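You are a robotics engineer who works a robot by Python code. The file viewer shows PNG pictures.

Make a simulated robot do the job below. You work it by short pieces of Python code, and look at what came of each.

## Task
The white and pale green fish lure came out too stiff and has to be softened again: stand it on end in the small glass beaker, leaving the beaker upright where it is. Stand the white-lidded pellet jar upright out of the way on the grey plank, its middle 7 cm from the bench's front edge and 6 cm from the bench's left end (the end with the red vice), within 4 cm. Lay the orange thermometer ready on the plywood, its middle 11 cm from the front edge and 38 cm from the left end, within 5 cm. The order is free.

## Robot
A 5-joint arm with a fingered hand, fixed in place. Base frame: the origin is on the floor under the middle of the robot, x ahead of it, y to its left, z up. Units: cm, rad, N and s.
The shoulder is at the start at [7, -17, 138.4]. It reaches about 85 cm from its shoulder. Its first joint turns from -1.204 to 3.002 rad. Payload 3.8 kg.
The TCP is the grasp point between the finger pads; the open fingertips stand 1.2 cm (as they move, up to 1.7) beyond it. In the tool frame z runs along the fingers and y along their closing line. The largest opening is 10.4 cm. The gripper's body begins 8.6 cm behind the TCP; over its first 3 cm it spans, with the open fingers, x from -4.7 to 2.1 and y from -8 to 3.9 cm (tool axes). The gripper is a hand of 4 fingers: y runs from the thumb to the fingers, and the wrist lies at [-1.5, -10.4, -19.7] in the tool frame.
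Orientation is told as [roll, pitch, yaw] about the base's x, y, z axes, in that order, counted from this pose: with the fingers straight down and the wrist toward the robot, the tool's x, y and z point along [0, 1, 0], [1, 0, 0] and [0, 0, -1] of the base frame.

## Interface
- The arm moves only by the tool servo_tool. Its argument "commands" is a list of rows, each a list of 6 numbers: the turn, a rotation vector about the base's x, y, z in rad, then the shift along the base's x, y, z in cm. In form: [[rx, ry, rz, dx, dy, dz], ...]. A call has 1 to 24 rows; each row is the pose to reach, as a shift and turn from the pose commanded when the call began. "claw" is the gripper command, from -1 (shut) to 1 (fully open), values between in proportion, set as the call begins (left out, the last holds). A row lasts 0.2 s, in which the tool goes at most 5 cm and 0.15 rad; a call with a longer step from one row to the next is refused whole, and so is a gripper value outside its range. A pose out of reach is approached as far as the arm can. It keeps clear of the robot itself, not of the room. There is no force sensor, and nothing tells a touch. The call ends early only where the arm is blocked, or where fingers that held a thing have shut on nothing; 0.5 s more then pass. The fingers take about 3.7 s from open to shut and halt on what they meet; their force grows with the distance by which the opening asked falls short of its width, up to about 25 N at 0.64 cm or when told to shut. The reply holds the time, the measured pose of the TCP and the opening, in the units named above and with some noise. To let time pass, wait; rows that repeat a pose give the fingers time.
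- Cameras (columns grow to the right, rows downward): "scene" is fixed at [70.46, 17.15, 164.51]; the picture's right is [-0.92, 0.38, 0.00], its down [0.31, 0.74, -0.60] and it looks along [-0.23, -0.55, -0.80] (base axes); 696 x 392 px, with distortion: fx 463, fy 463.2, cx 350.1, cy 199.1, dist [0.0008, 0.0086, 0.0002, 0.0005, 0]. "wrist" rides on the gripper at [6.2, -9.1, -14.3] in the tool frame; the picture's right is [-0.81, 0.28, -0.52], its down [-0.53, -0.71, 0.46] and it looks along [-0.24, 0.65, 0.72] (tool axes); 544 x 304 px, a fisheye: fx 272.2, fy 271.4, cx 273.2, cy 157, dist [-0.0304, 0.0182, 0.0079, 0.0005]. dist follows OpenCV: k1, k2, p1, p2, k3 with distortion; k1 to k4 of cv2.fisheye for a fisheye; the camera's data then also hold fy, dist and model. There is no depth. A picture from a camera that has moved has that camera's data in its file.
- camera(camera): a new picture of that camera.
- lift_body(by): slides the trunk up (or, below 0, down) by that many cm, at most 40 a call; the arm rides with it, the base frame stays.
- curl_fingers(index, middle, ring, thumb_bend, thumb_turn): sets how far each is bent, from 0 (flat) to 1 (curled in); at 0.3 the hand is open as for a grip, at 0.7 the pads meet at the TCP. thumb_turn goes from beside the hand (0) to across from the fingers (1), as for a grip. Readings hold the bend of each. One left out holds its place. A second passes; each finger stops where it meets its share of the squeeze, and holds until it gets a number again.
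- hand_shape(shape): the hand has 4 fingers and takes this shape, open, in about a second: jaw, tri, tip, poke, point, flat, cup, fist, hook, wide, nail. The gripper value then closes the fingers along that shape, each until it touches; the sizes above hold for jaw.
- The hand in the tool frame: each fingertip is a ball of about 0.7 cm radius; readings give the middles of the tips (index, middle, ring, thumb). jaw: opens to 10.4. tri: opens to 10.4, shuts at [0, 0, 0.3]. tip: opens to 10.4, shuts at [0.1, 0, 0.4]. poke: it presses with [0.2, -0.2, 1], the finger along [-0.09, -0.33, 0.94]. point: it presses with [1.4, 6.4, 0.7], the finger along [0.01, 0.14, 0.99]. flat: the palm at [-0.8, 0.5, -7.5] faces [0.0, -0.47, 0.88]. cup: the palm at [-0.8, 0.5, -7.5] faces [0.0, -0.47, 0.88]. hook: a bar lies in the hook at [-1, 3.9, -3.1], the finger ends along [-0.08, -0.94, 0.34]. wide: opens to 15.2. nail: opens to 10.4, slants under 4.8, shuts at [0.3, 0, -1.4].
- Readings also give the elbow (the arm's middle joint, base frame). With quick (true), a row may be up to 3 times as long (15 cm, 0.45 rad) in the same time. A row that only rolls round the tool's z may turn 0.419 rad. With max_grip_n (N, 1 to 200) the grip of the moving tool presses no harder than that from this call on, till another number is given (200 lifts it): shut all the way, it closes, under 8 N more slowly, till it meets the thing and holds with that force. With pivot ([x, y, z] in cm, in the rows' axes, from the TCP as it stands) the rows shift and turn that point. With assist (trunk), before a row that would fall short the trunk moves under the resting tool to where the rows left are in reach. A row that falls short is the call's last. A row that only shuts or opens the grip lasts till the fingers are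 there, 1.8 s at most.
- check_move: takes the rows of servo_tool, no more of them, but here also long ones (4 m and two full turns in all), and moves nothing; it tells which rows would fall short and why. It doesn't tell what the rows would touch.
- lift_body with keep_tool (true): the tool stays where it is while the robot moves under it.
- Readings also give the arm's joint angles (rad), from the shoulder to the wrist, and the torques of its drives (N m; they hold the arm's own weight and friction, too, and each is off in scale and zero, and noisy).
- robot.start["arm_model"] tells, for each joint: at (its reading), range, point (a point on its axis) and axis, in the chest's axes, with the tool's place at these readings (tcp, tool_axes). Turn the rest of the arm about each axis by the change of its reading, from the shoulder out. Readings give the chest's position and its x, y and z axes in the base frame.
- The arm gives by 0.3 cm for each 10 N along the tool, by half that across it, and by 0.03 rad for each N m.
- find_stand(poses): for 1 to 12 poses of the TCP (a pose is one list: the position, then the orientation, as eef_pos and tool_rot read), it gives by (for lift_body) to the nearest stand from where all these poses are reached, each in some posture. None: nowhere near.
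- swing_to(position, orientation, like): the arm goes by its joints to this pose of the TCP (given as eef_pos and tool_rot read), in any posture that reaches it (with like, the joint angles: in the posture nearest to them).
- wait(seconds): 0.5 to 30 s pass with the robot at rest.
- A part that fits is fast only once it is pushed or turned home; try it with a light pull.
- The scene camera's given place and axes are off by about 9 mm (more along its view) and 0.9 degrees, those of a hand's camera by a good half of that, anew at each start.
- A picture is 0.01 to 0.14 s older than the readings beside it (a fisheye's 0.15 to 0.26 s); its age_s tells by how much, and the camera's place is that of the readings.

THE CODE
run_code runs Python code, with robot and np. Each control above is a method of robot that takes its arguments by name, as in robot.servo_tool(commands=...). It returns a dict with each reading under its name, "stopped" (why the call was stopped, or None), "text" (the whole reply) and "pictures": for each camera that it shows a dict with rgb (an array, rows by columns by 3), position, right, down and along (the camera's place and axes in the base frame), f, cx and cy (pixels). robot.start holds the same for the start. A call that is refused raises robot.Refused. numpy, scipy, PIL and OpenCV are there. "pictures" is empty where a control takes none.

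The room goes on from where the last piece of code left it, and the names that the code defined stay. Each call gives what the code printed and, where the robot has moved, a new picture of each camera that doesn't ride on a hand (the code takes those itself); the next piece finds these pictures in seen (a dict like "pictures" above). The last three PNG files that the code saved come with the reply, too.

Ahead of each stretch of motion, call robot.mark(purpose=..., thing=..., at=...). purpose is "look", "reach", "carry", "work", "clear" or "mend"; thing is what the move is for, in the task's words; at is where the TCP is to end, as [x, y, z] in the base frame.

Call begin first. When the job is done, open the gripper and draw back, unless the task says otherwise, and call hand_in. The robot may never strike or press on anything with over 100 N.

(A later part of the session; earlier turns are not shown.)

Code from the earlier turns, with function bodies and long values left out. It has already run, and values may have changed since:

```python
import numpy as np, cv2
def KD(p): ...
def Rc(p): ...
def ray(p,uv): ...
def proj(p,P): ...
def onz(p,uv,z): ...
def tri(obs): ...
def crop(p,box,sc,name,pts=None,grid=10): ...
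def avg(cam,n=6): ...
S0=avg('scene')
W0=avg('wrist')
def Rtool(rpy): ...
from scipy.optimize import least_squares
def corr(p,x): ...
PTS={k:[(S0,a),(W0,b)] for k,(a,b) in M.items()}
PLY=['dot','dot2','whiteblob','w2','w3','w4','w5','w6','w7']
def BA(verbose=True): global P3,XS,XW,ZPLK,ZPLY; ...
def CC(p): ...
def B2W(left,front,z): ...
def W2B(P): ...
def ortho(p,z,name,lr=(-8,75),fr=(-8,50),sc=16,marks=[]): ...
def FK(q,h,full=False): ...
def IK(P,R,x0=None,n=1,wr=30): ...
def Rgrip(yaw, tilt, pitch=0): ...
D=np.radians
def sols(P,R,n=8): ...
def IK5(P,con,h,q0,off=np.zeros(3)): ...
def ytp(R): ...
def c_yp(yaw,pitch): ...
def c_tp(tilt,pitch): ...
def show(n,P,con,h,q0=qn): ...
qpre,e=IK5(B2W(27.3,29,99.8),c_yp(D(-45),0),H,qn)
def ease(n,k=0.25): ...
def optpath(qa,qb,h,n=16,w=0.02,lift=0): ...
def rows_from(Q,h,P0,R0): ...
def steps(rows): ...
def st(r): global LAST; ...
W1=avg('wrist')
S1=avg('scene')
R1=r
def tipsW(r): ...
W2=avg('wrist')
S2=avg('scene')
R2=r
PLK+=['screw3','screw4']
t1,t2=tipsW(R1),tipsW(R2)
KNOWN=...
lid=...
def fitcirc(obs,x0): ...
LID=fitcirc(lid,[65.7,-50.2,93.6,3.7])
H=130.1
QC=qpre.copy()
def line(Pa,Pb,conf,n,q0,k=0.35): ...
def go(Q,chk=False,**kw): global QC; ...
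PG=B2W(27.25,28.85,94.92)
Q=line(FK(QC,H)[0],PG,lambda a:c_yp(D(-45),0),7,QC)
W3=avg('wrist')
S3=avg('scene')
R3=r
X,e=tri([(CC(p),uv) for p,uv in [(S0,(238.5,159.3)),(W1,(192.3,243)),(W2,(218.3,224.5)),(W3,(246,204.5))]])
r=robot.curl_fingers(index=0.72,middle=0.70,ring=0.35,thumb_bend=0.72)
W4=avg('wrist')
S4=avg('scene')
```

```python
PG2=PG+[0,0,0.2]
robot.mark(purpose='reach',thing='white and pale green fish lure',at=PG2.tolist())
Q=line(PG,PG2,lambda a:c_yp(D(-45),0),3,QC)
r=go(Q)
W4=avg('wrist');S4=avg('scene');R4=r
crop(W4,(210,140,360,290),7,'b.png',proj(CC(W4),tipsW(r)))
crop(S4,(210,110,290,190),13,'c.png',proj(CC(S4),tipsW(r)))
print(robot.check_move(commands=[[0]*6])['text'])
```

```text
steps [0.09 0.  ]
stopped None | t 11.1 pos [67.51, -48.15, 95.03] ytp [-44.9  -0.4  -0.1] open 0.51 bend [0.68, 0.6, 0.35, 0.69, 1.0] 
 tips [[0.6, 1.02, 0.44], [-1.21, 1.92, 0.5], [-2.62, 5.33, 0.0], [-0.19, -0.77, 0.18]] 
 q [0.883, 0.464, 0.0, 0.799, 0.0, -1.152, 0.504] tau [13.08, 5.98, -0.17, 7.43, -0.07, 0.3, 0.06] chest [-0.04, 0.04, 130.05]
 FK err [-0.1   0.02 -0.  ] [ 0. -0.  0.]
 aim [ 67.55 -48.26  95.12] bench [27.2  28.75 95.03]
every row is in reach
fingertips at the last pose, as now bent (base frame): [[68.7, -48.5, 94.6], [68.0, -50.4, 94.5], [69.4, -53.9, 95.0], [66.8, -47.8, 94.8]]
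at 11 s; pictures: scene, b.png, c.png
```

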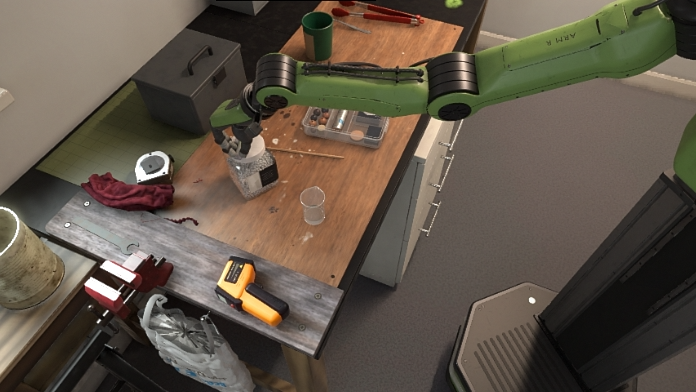

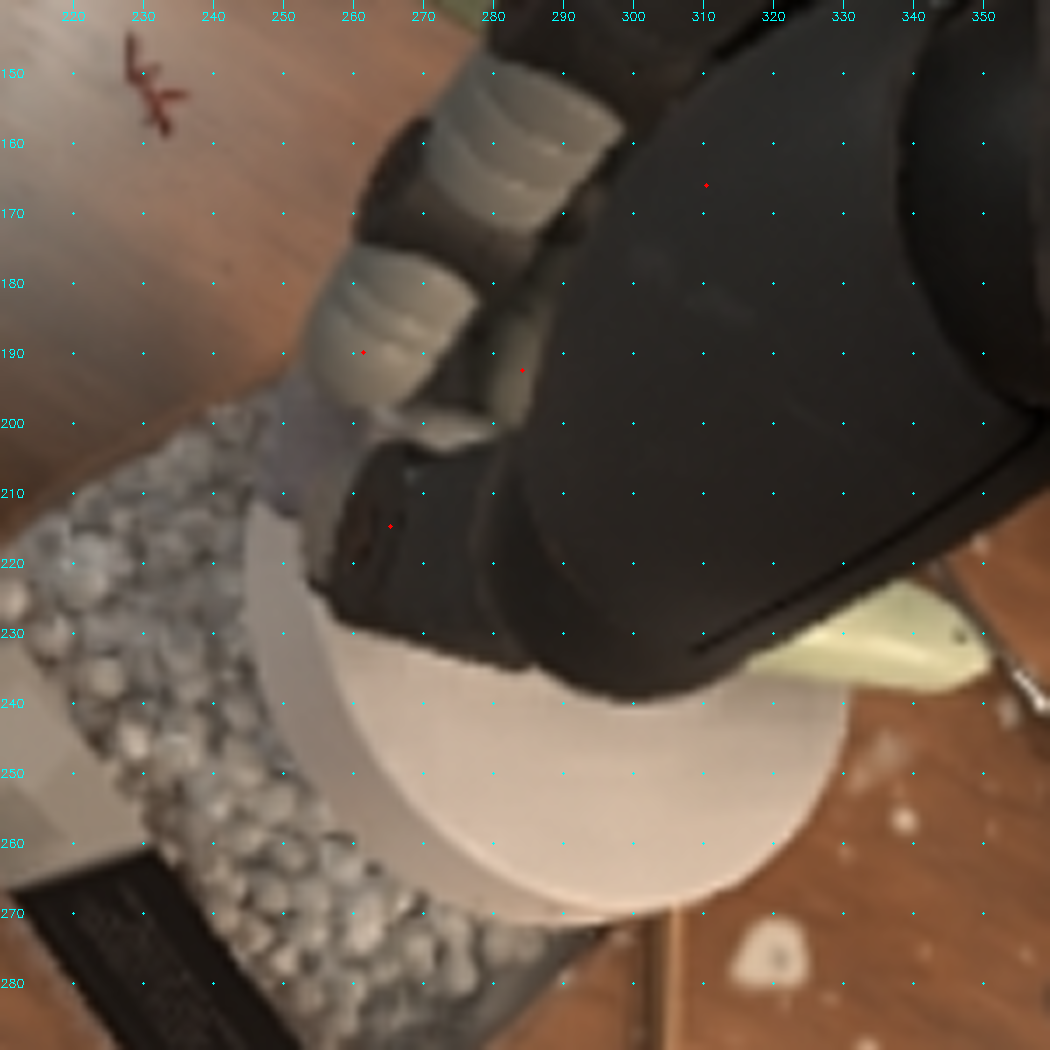

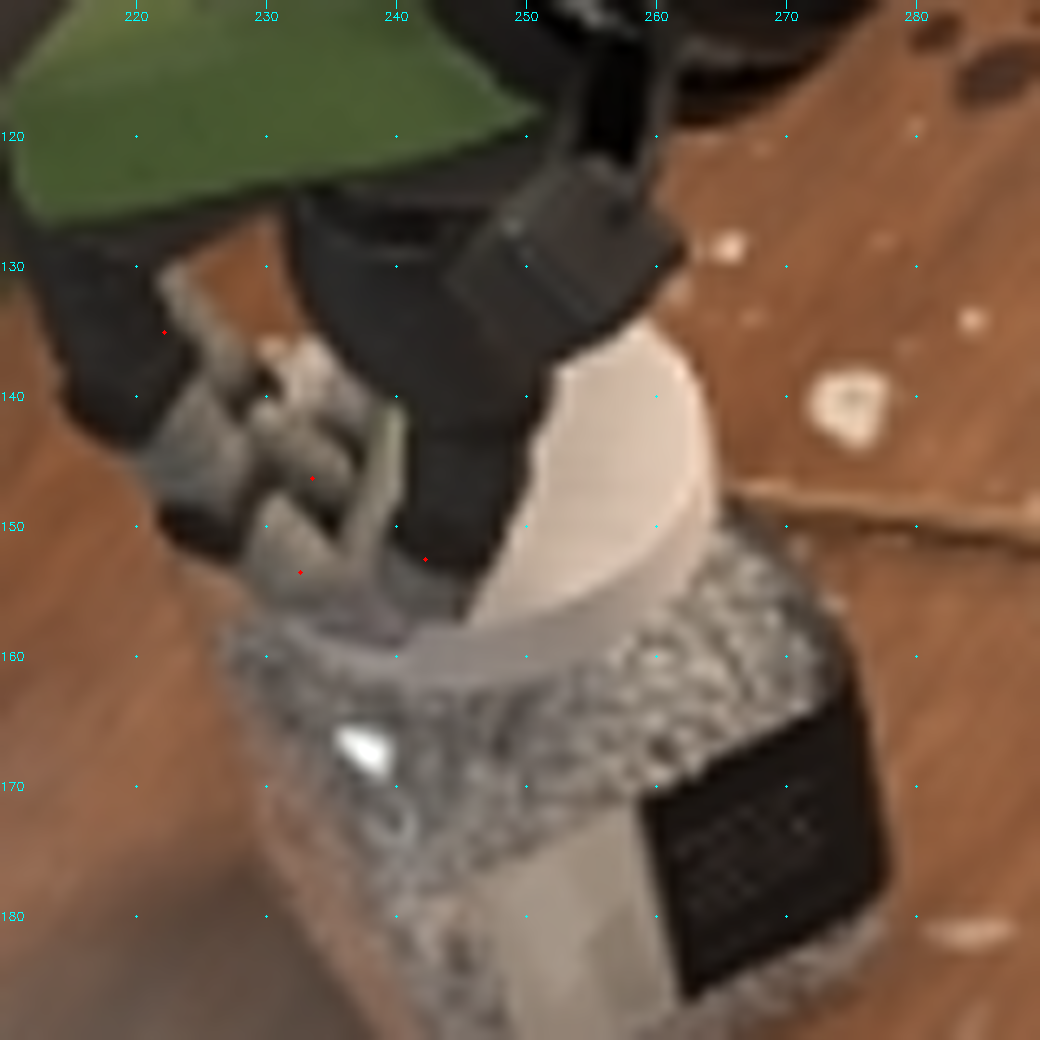

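```python
PU=PG+[0,0,3.5]
robot.mark(purpose='carry',thing='white and pale green fish lure',at=PU.tolist())
Q=line(PG2,PU,lambda a:c_yp(D(-45),0),9,QC,k=0.5)
r=go(Q)
W5=avg('wrist');S5=avg('scene');R5=r
crop(W5,(210,140,370,300),7,'b.png',proj(CC(W5),tipsW(r)))
crop(S5,(200,100,290,205),11,'c.png',proj(CC(S5),tipsW(r)))
```

```text
steps [0.57 0.  ]
stopped None | t 13.3 pos [67.53, -48.17, 98.4] ytp [-45.1  -0.1  -0.1] open 0.2 bend [0.67, 0.62, 0.35, 0.7, 1.0] 
 tips [[0.6, 1.02, 0.44], [-1.23, 1.74, 0.51], [-2.62, 5.33, 0.0], [-0.2, -0.47, 0.18]] 
 q [0.906, 0.475, 0.0, 0.871, 0.0, -1.246, 0.49] tau [14.42, 6.17, 0.01, 7.71, -0.06, 0.51, 0.05] chest [-0.08, -0.14, 130.1]
 FK err [-0.11  0.05 -0.02] [0. 0. 0.]
 aim [ 67.55 -48.26  98.42] bench [27.2  28.77 98.4 ]
at 13 s; pictures: scene, b.png, c.png
```

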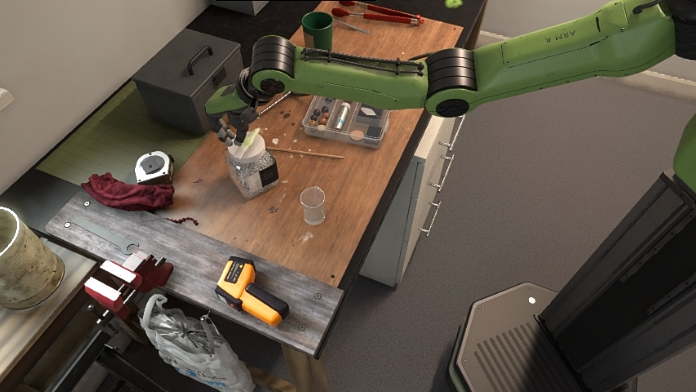

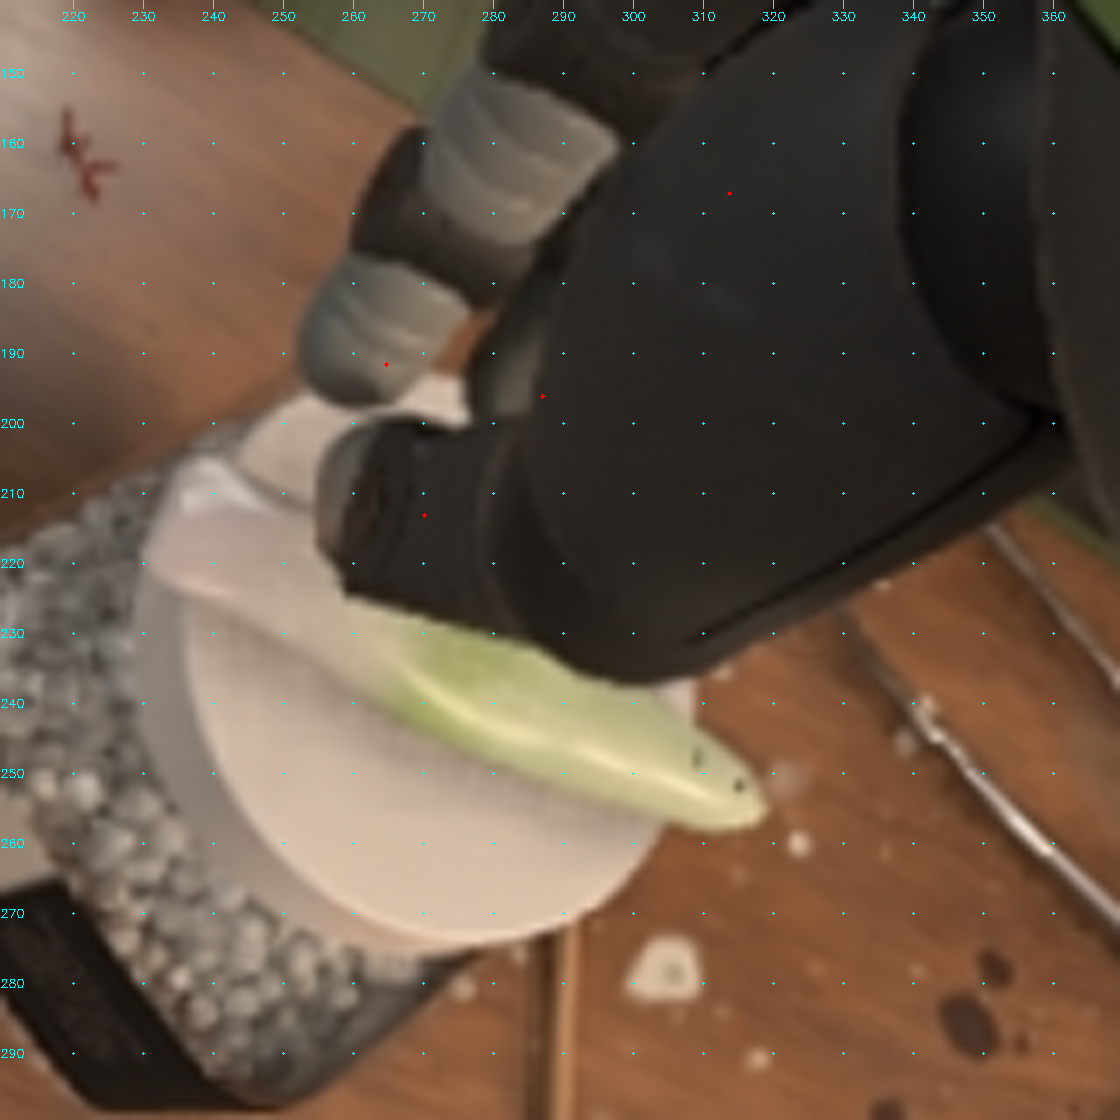

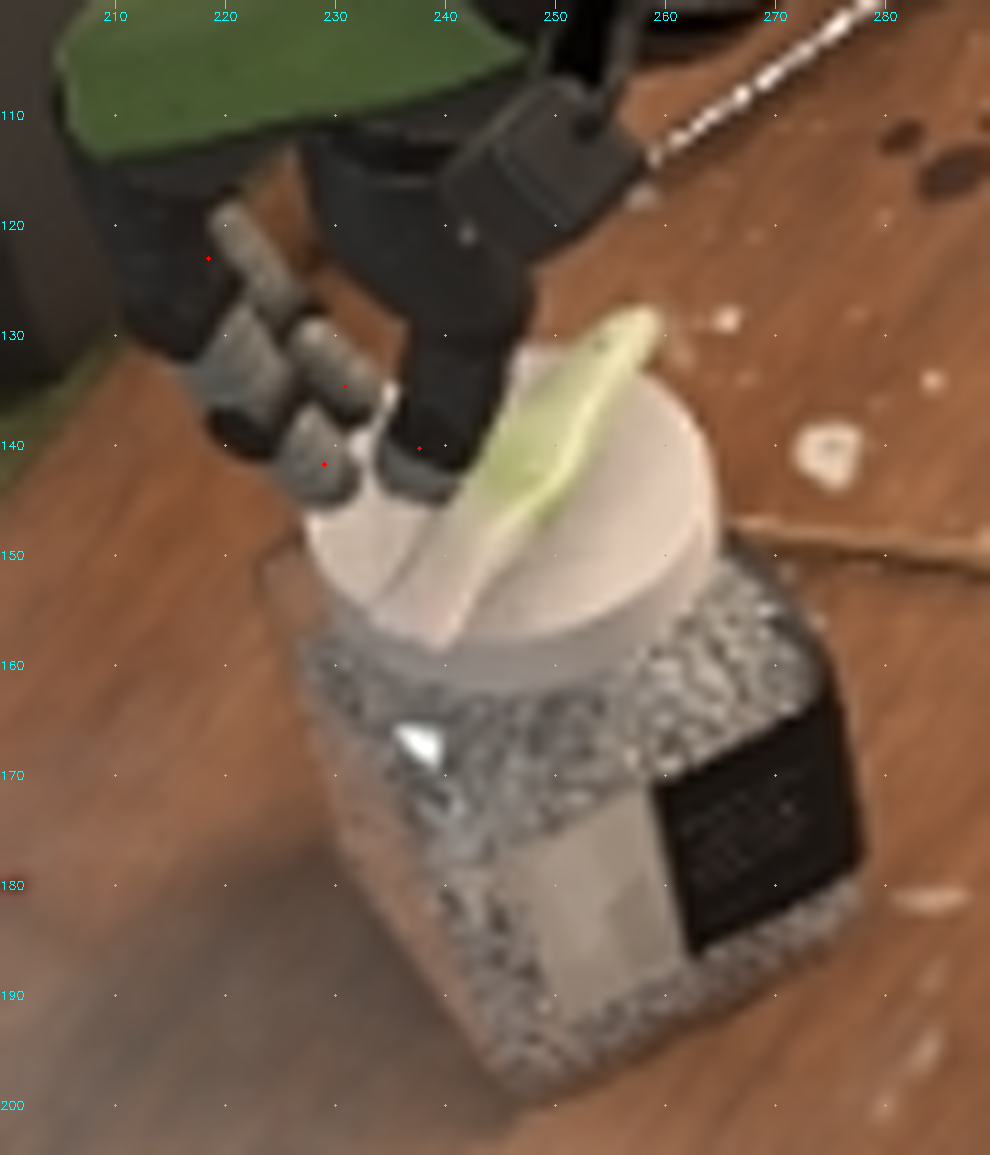

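```python
for n,o in {'tailfar':[(S5,(233.2,155.5)),(W5,(236.5,205))],'tailnear':[(S5,(239.8,158.3)),(W5,(230.3,220))],'nose':[(S5,(259,128)),(W5,(318.7,255))],'eye':[(S5,(254.2,130.8)),(W5,(309.3,247.8))]}.items():
    X,e=tri([(CC(p),uv) for p,uv in o]);print(n,X,W2B(X),np.round(e,2))
lid5=[(S5,[(227.3,147),(229,151.7),(247,157.3),(255,155),(261,150),(263.5,143),(260,135.5)]),(W5,[(245,204),(251,197.5),(236,230),(239,246),(247,260),(260,270.5),(277,274),(292,271),(303,260),(308.8,240)])]
LID5=fitcirc(lid5,LID)
for nm,p_ in (('a',S5),('b',W5),('c',W4)): ortho(CC(p_),LID[2]+0.6,nm+'.png',lr=(24,38),fr=(24,35),sc=60)
```

```text
tailfar [ 68.76 -47.52  95.07] [25.87 29.18 95.07] [0.11 0.11]
tailnear [ 67.78 -46.73  94.66] [26.01 27.93 94.66] [0.16 0.16]
nose [ 61.48 -57.51  90.46] [38.07 31.14 90.46] [0.14 0.14]
eye [ 63.08 -53.71  93.83] [34.26 29.57 93.83] [0.14 0.14]
circ [ 65.67 -50.85  93.68   3.69] [30.41 29.37 93.68] 0.07632036394377799
at 13 s; pictures: a.png, b.png, c.png
```

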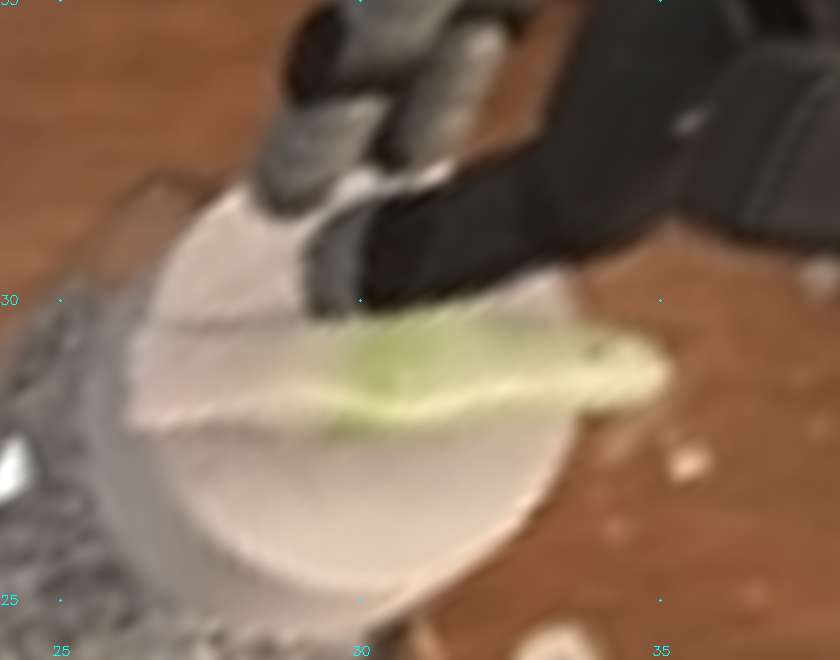

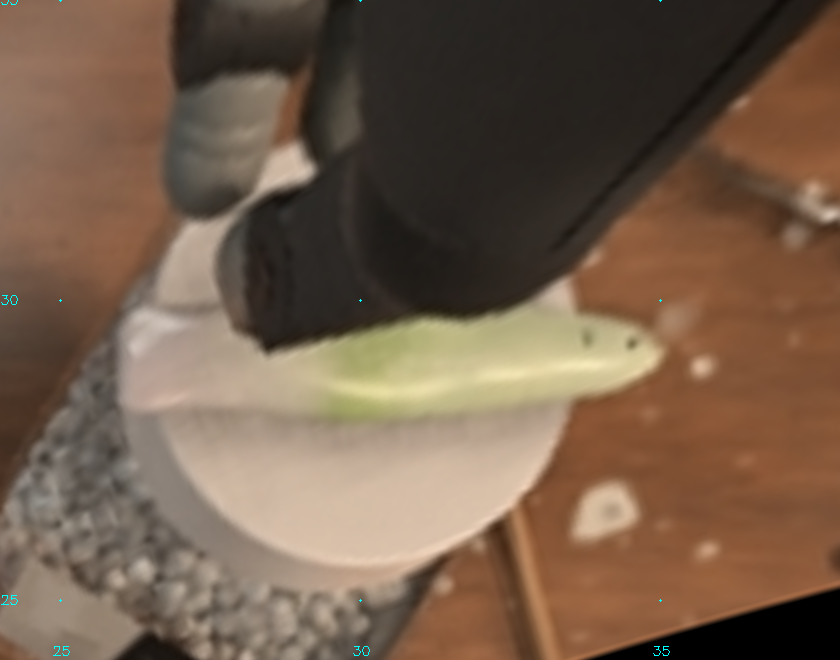

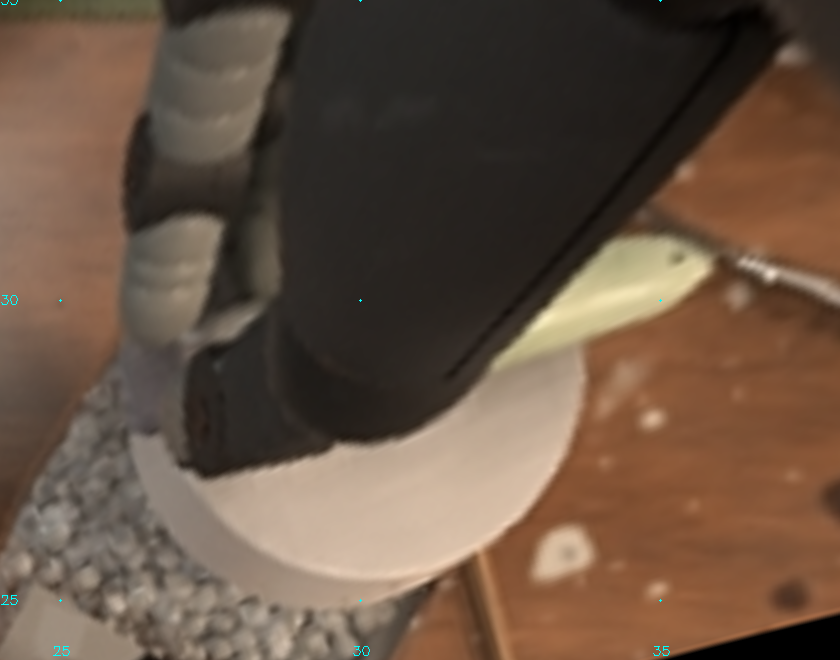

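```python
PM=B2W(29.3,28.98,97.0)
robot.mark(purpose='mend',thing='white and pale green fish lure',at=PM.tolist())
Q=line(PU,PM,lambda a:c_yp(D(-45),0),7,QC,k=0.5)
r=go(Q,claw=-0.1)
W6=avg('wrist',8);S6=avg('scene',8);R6=r
crop(W6,(200,140,360,300),7,'b.png')
crop(S6,(200,100,290,205),11,'c.png',proj(CC(S6),tipsW(r)))
ortho(CC(W6),LID[2]+0.6,'a.png',lr=(24,38),fr=(24,35),sc=60)
```

```text
steps [0.56 0.01]
stopped None | t 15.0 pos [66.24, -49.55, 96.95] ytp [-45.1   2.   -0.2] open 4.6 bend [0.52, 0.52, 0.52, 0.54, 1.0] 
 tips [[0.62, 2.98, 0.33], [-1.12, 3.03, 0.36], [-2.84, 3.08, -0.04], [0.0, -3.04, 0.32]] 
 q [0.873, 0.496, 0.0, 0.869, 0.0, -1.232, 0.475] tau [14.09, 7.08, -0.18, 8.09, -0.03, 0.58, 0.06] chest [-0.09, -0.15, 130.1]
 FK err [0.01 0.18 0.04] [ 0. -0.  0.]
 aim [ 66.19 -49.8   97.  ] bench [29.09 28.84 96.95]
at 15 s; pictures: scene, b.png, c.png, a.png
```

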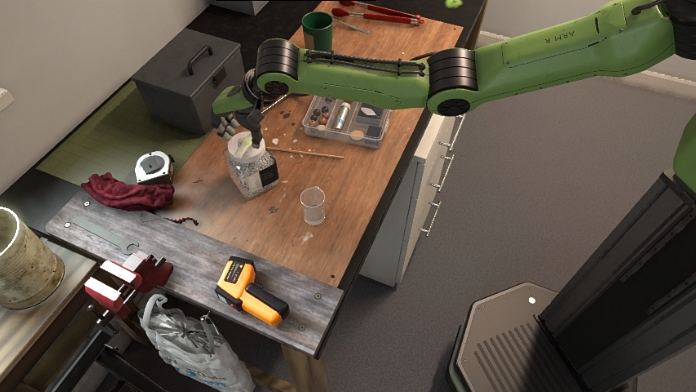

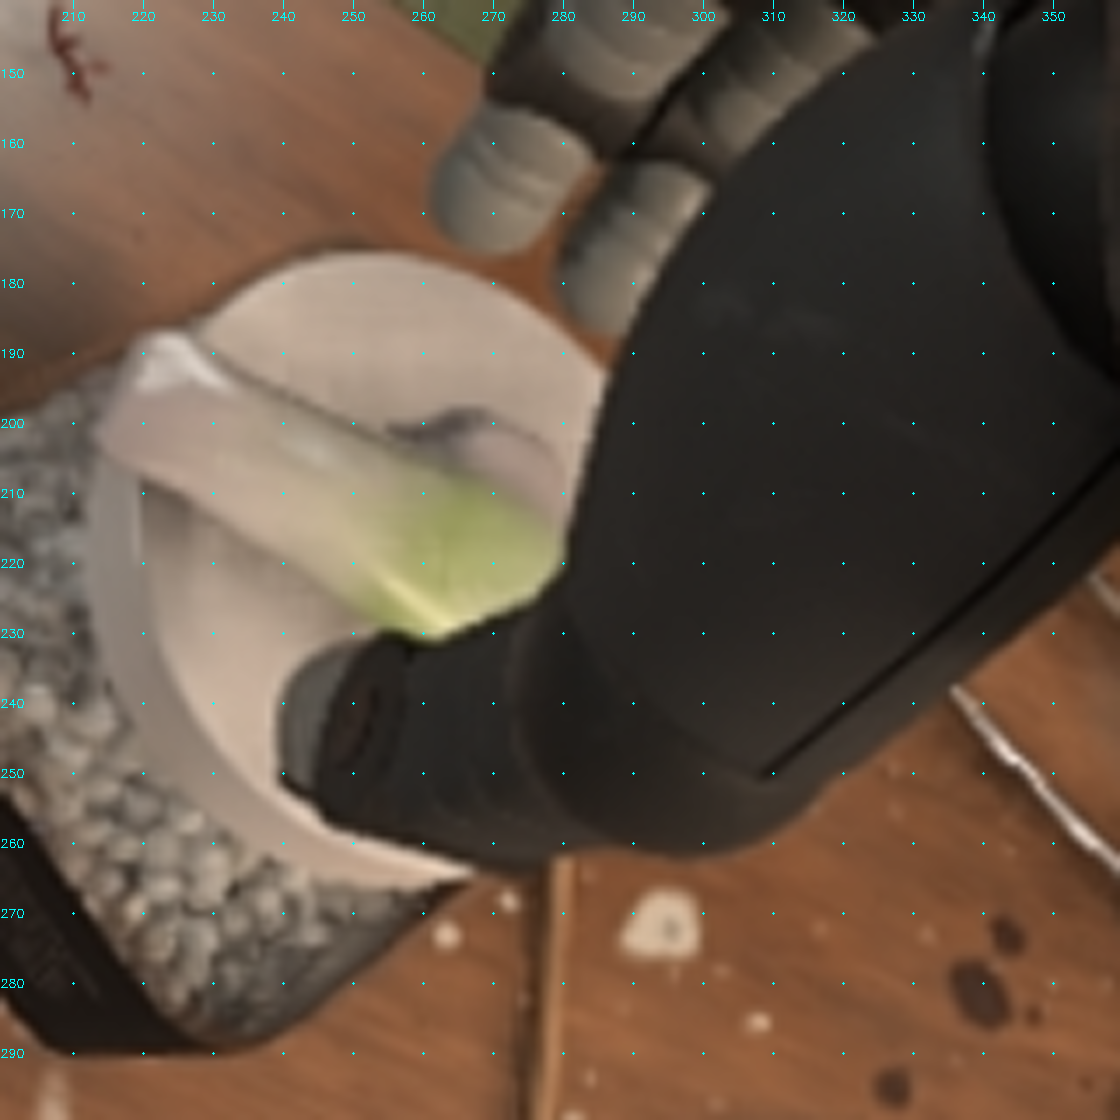

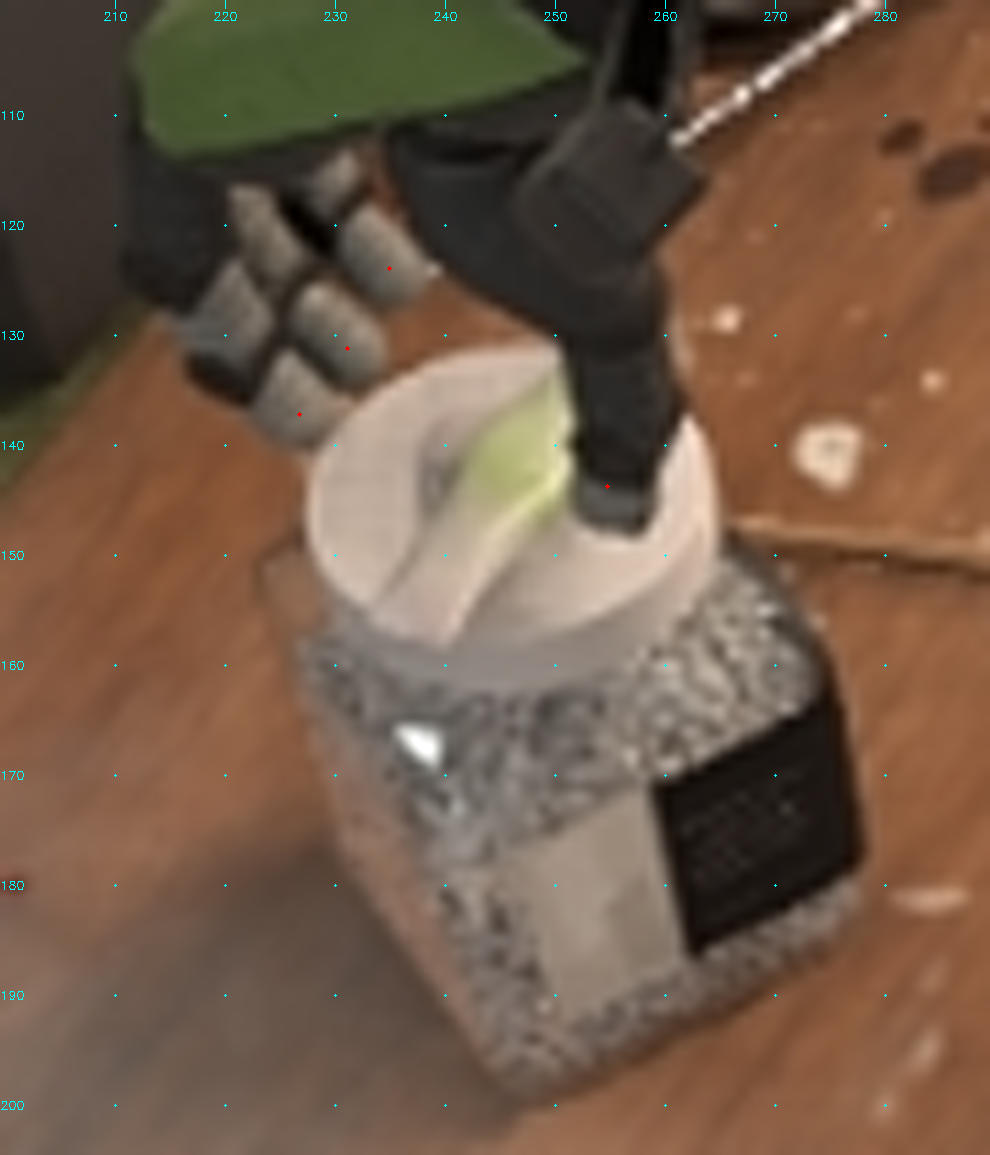

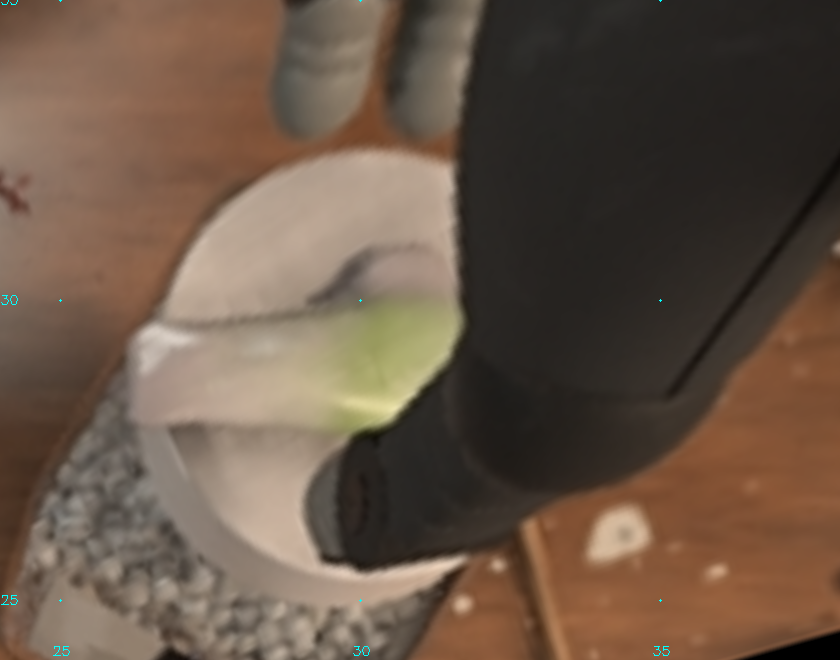

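```python
PN=B2W(31.35,29.5,96.0)
robot.mark(purpose='mend',thing='white and pale green fish lure',at=PN.tolist())
r=robot.hand_shape(shape='nail');st(r)
q_,e=IK5(PN,c_yp(D(-47.5),0),H,QC);print(np.degrees(ytp(FK(q_,H)[1])))
Q=line(PM,PN,lambda a:c_yp(D(-45-2.5*a),0),11,QC,k=0.5)
r=go(Q,claw=-0.18,max_grip_n=200)
W7=avg('wrist',8);S7=avg('scene',8);R7=r
crop(W7,(180,120,360,290),7,'b.png',proj(CC(W7),tipsW(r)))
crop(S7,(200,90,290,195),11,'c.png',proj(CC(S7),tipsW(r)))
print([W2B(t) for t in tipsW(r)])
```

```text
stopped None | t 15.9 pos [66.29, -49.56, 96.94] ytp [-45.    2.   -0.2] open 9.75 bend [0.31, 0.91, 0.92, 0.33, 0.98] 
 tips [[-0.02, 5.68, 0.28], [-0.9, -0.41, -4.3], [-2.56, -0.72, -4.99], [0.0, -5.87, 0.17]] 
 q [0.874, 0.496, 0.0, 0.866, 0.0, -1.23, 0.475] tau [13.61, 7.87, -0.01, 8.11, -0.06, 0.46, 0.04] chest [-0.08, -0.14, 130.1]
 FK err [0.05 0.19 0.06] [ 0. -0.  0.]
[-47.5    2.48  -0.  ]
steps [0.33 0.01]
stopped None | t 19.4 pos [65.1, -51.63, 95.99] ytp [-47.5   2.6  -0.1] open 4.28 bend [0.63, 0.93, 0.95, 0.41, 1.0] 
 tips [[0.1, 2.82, -1.44], [-0.88, -0.33, -4.73], [-2.49, -0.63, -5.5], [0.16, -2.93, -1.51]] 
 q [0.857, 0.522, 0.0, 0.846, 0.0, -1.21, 0.497] tau [14.03, 8.39, 0.28, 7.78, 0.01, 0.57, 0.05] chest [-0.08, -0.14, 130.1]
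 FK err [0.04 0.   0.06] [ 0. -0. -0.]
 aim [ 65.1  -51.61  96.  ] bench [31.36 29.52 95.99]
[array([31.31, 32.34, 97.42]), array([ 32.02,  29.17, 100.76]), array([ 33.58,  28.81, 101.6 ]), array([31.02, 26.6 , 97.5 ])]
at 19 s; pictures: scene, b.png, c.png
```

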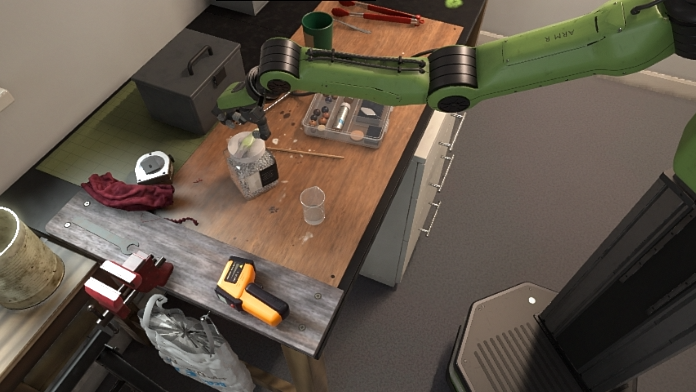

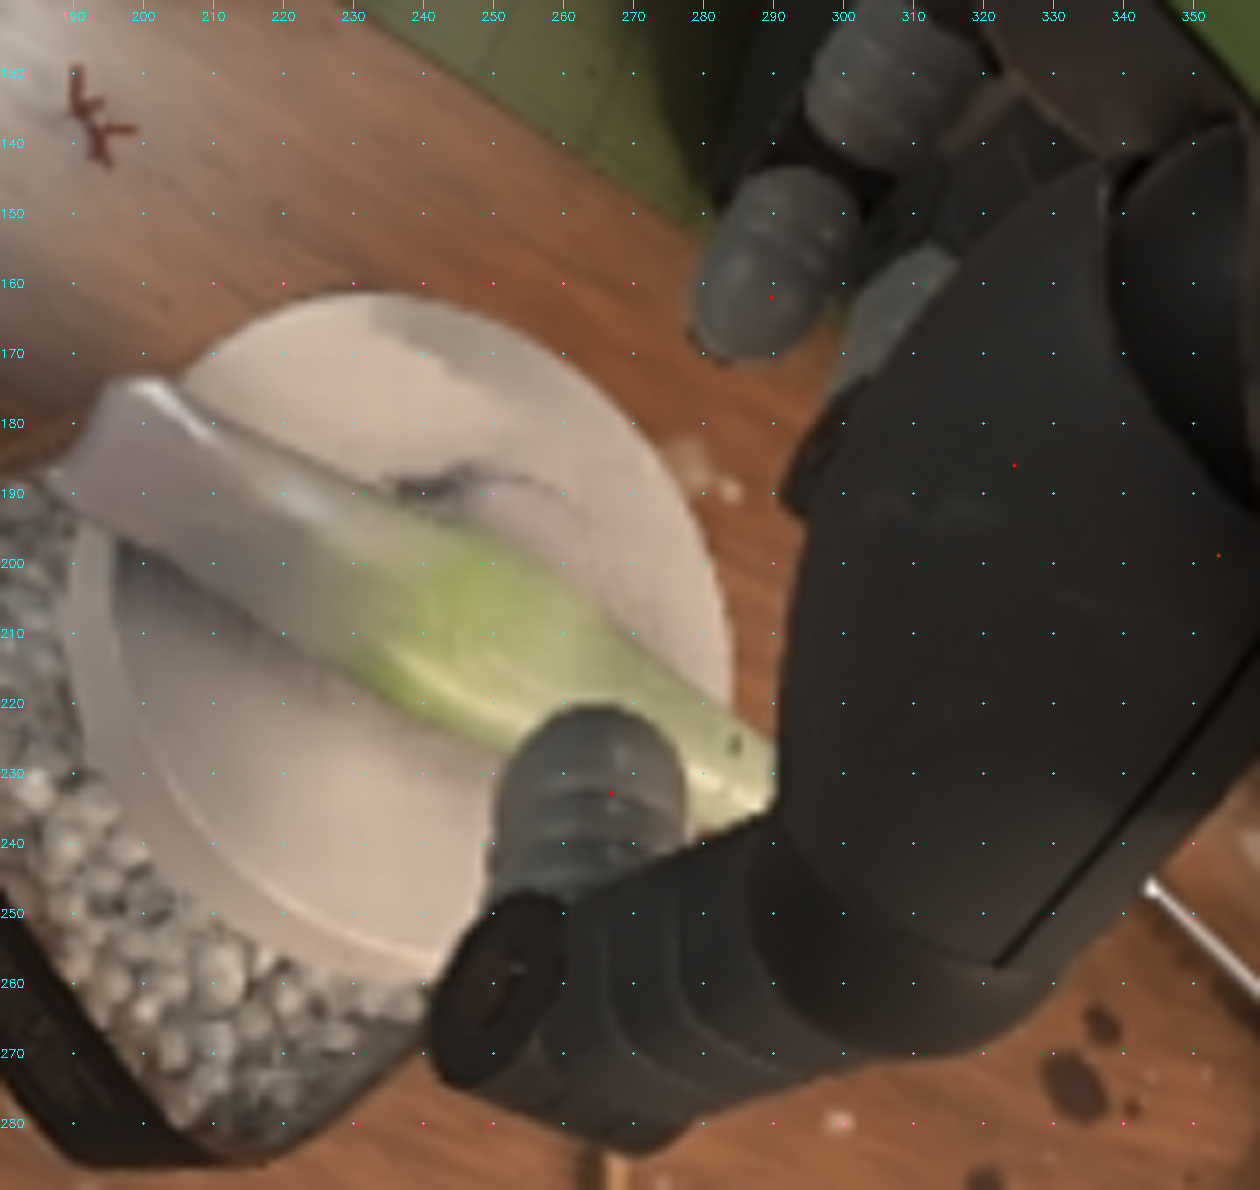

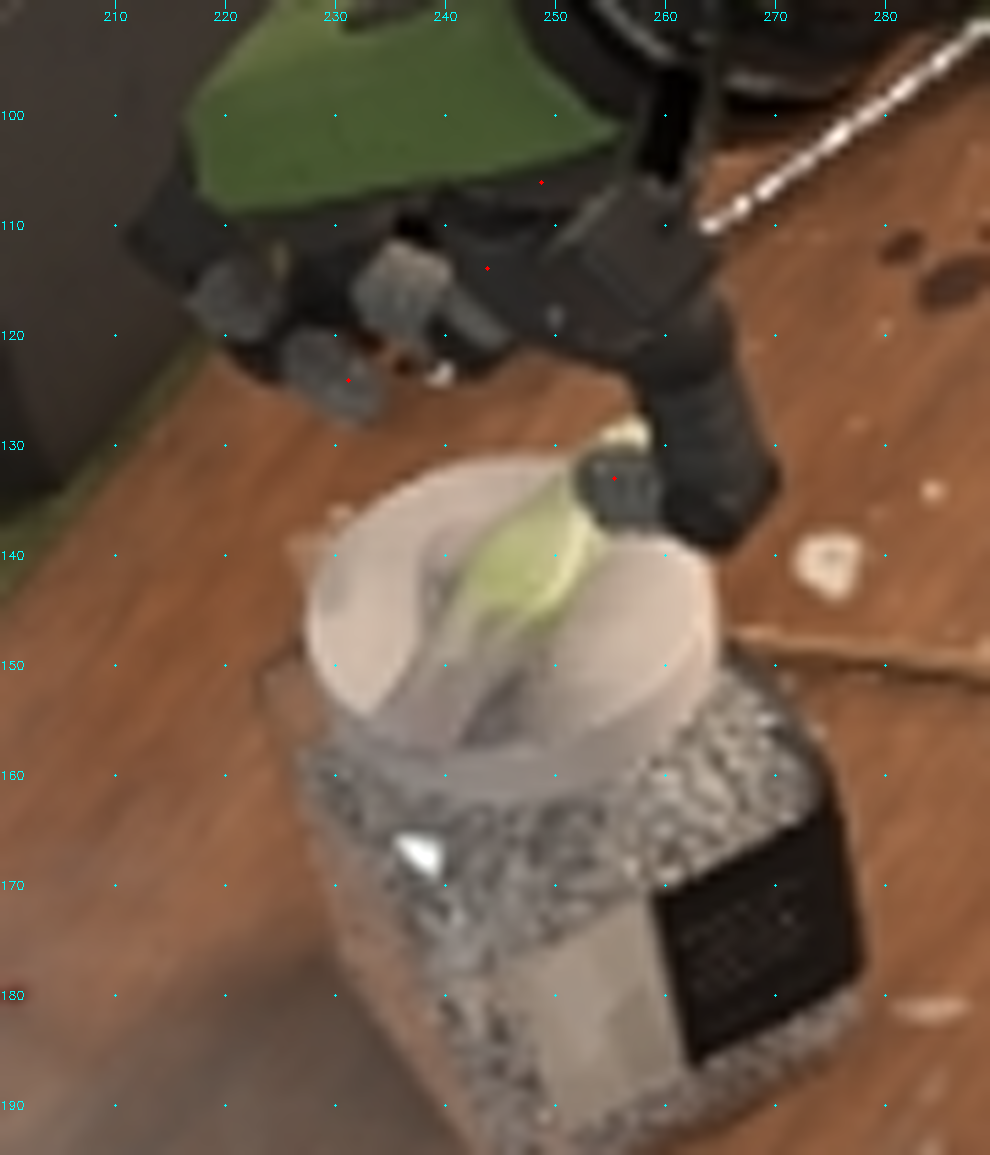

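```python
PN2=B2W(31.25,29.5,93.1)
robot.mark(purpose='reach',thing='white and pale green fish lure',at=PN2.tolist())
Q=line(PN,PN2,lambda a:c_yp(D(-47.5),0),7,QC,k=0.5)
r=go(Q,claw=-0.25)
W8=avg('wrist',8);S8=avg('scene',8);R8=r
crop(W8,(190,120,360,290),7,'b.png',proj(CC(W8),tipsW(r)))
crop(S8,(200,100,290,205),11,'c.png',proj(CC(S8),tipsW(r)))
print([W2B(t) for t in tipsW(r)])
```

```text
steps [0.65 0.  ]
stopped None | t 21.1 pos [65.28, -51.65, 93.22] ytp [-47.4   1.7   0. ] open 3.84 bend [0.65, 0.93, 0.95, 0.44, 1.0] 
 tips [[0.2, 2.71, -1.4], [-0.88, -0.33, -4.73], [-2.49, -0.63, -5.5], [0.05, -2.76, -1.55]] 
 q [0.846, 0.51, 0.0, 0.773, 0.0, -1.121, 0.518] tau [12.63, 7.84, 0.18, 7.98, -0.03, 0.34, 0.16] chest [-0.09, -0.14, 130.1]
 FK err [ 0.07 -0.11 -0.  ] [ 0. -0.  0.]
 aim [ 65.17 -51.54  93.1 ] bench [31.25 29.66 93.22]
[array([31.11, 32.38, 94.61]), array([31.98, 29.3 , 97.97]), array([33.55, 28.94, 98.79]), array([31.05, 26.9 , 94.77])]
at 21 s; pictures: scene, b.png, c.png
```

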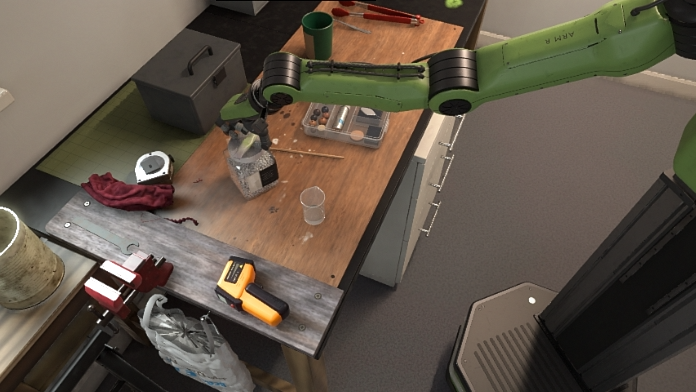

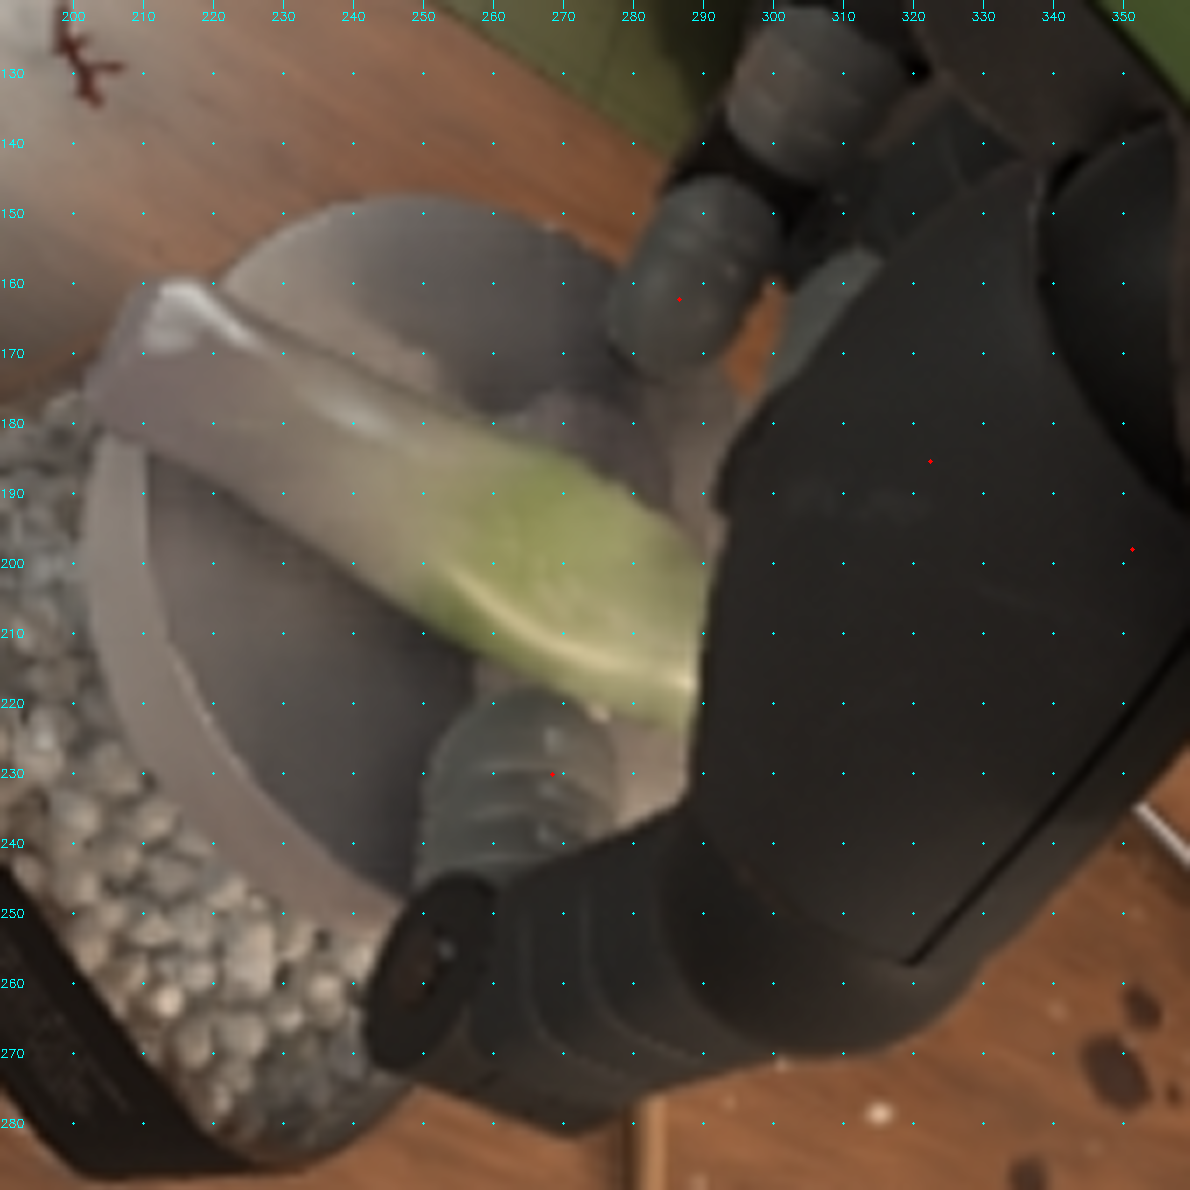

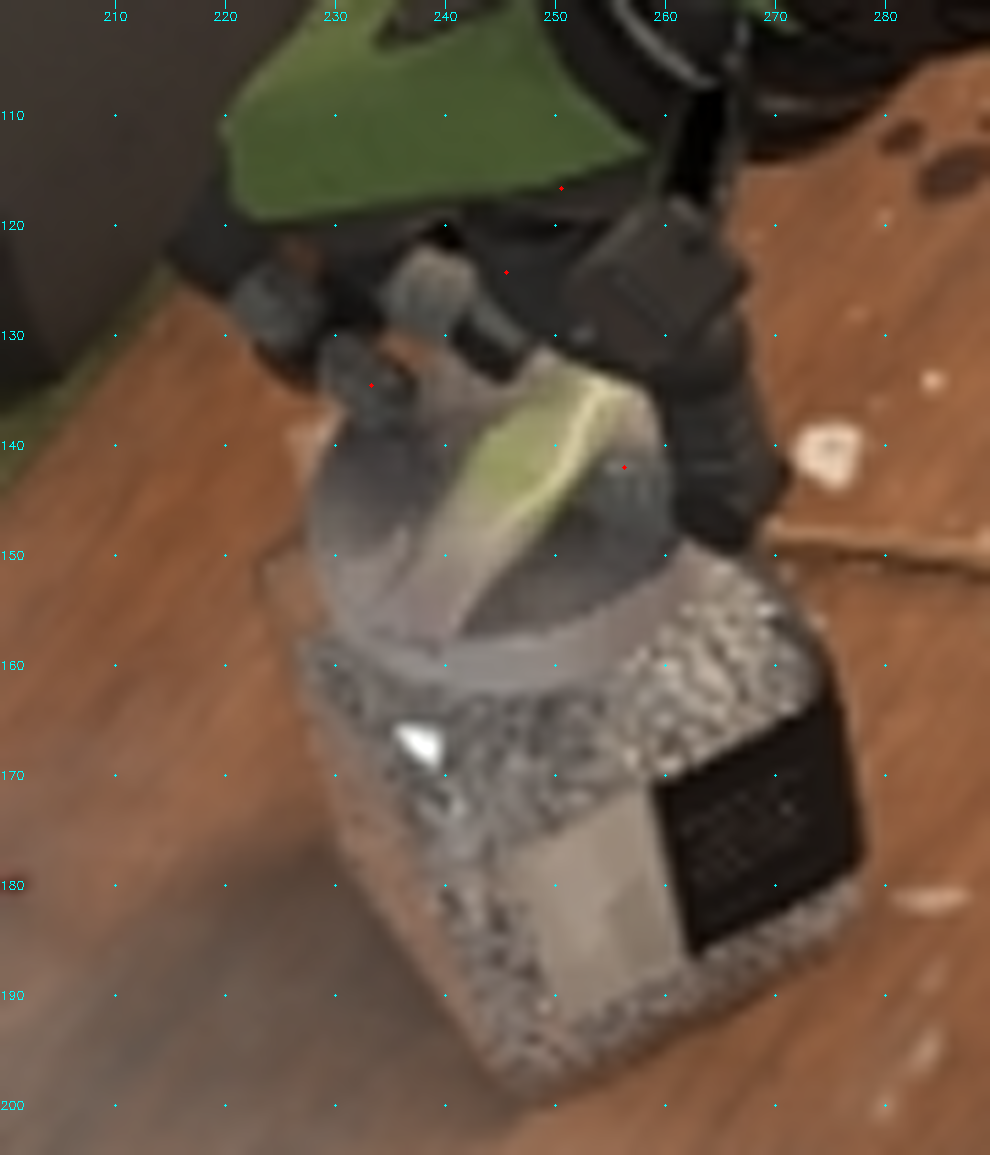

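```python
PN3=B2W(31.25,29.45,92.97)
robot.mark(purpose='reach',thing='white and pale green fish lure',at=PN3.tolist())
r=go(line(PN2,PN3,lambda a:c_yp(D(-47.5),0),1,QC))
r=go([QC],claw=-1,max_grip_n=5)
W9=avg('wrist',6);S9=avg('scene',6);R9=r
crop(W9,(190,120,360,290),7,'b.png',proj(CC(W9),tipsW(r)))
crop(S9,(200,100,290,205),11,'c.png',proj(CC(S9),tipsW(r)))
print(robot.check_move(commands=[[0]*6])['text'],tipsW(r))
```

```text
steps [0.14 0.  ]
stopped None | t 21.8 pos [65.09, -51.5, 93.12] ytp [-47.4   1.5   0.2] open 3.93 bend [0.65, 0.93, 0.95, 0.44, 1.0] 
 tips [[0.1, 2.73, -1.44], [-0.88, -0.33, -4.73], [-2.49, -0.63, -5.5], [0.05, -2.76, -1.55]] 
 q [0.84, 0.51, 0.0, 0.782, 0.0, -1.119, 0.522] tau [11.73, 6.08, 0.16, 5.75, -0.08, 0.06, 0.03] chest [-0.12, -0.12, 130.11]
 FK err [-0.16  0.01 -0.11] [ 0. -0.  0.]
 aim [ 65.13 -51.5   92.97] bench [31.28 29.42 93.12]
steps [0. 0.]
stopped None | t 23.1 pos [65.15, -51.35, 93.12] ytp [-47.4   1.7   0.1] open 2.72 bend [0.71, 0.95, 0.97, 0.5, 1.0] 
 tips [[0.15, 1.96, -1.41], [-0.83, -0.43, -5.06], [-2.55, -0.7, -5.87], [0.24, -2.12, -1.58]] 
 q [0.84, 0.51, 0.0, 0.78, 0.0, -1.121, 0.522] tau [11.94, 6.77, 0.08, 6.31, -0.08, 0.12, -0.02] chest [-0.16, 0.05, 130.17]
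 FK err [-0.01  0.16 -0.08] [ 0. -0.  0.]
 aim [ 65.13 -51.5   92.97] bench [31.13 29.35 93.12]
every row is in reach
fingertips at the last pose, as now bent (base frame): [[66.6, -52.8, 94.3], [64.3, -51.7, 98.0], [62.9, -52.5, 98.8], [63.8, -49.7, 94.5]] [[ 66.62 -52.66  94.53]
 [ 64.35 -51.49  98.2 ]
 [ 62.92 -52.44  99.06]
 [ 63.92 -49.6   94.69]]
at 23 s; pictures: scene, b.png, c.png
```

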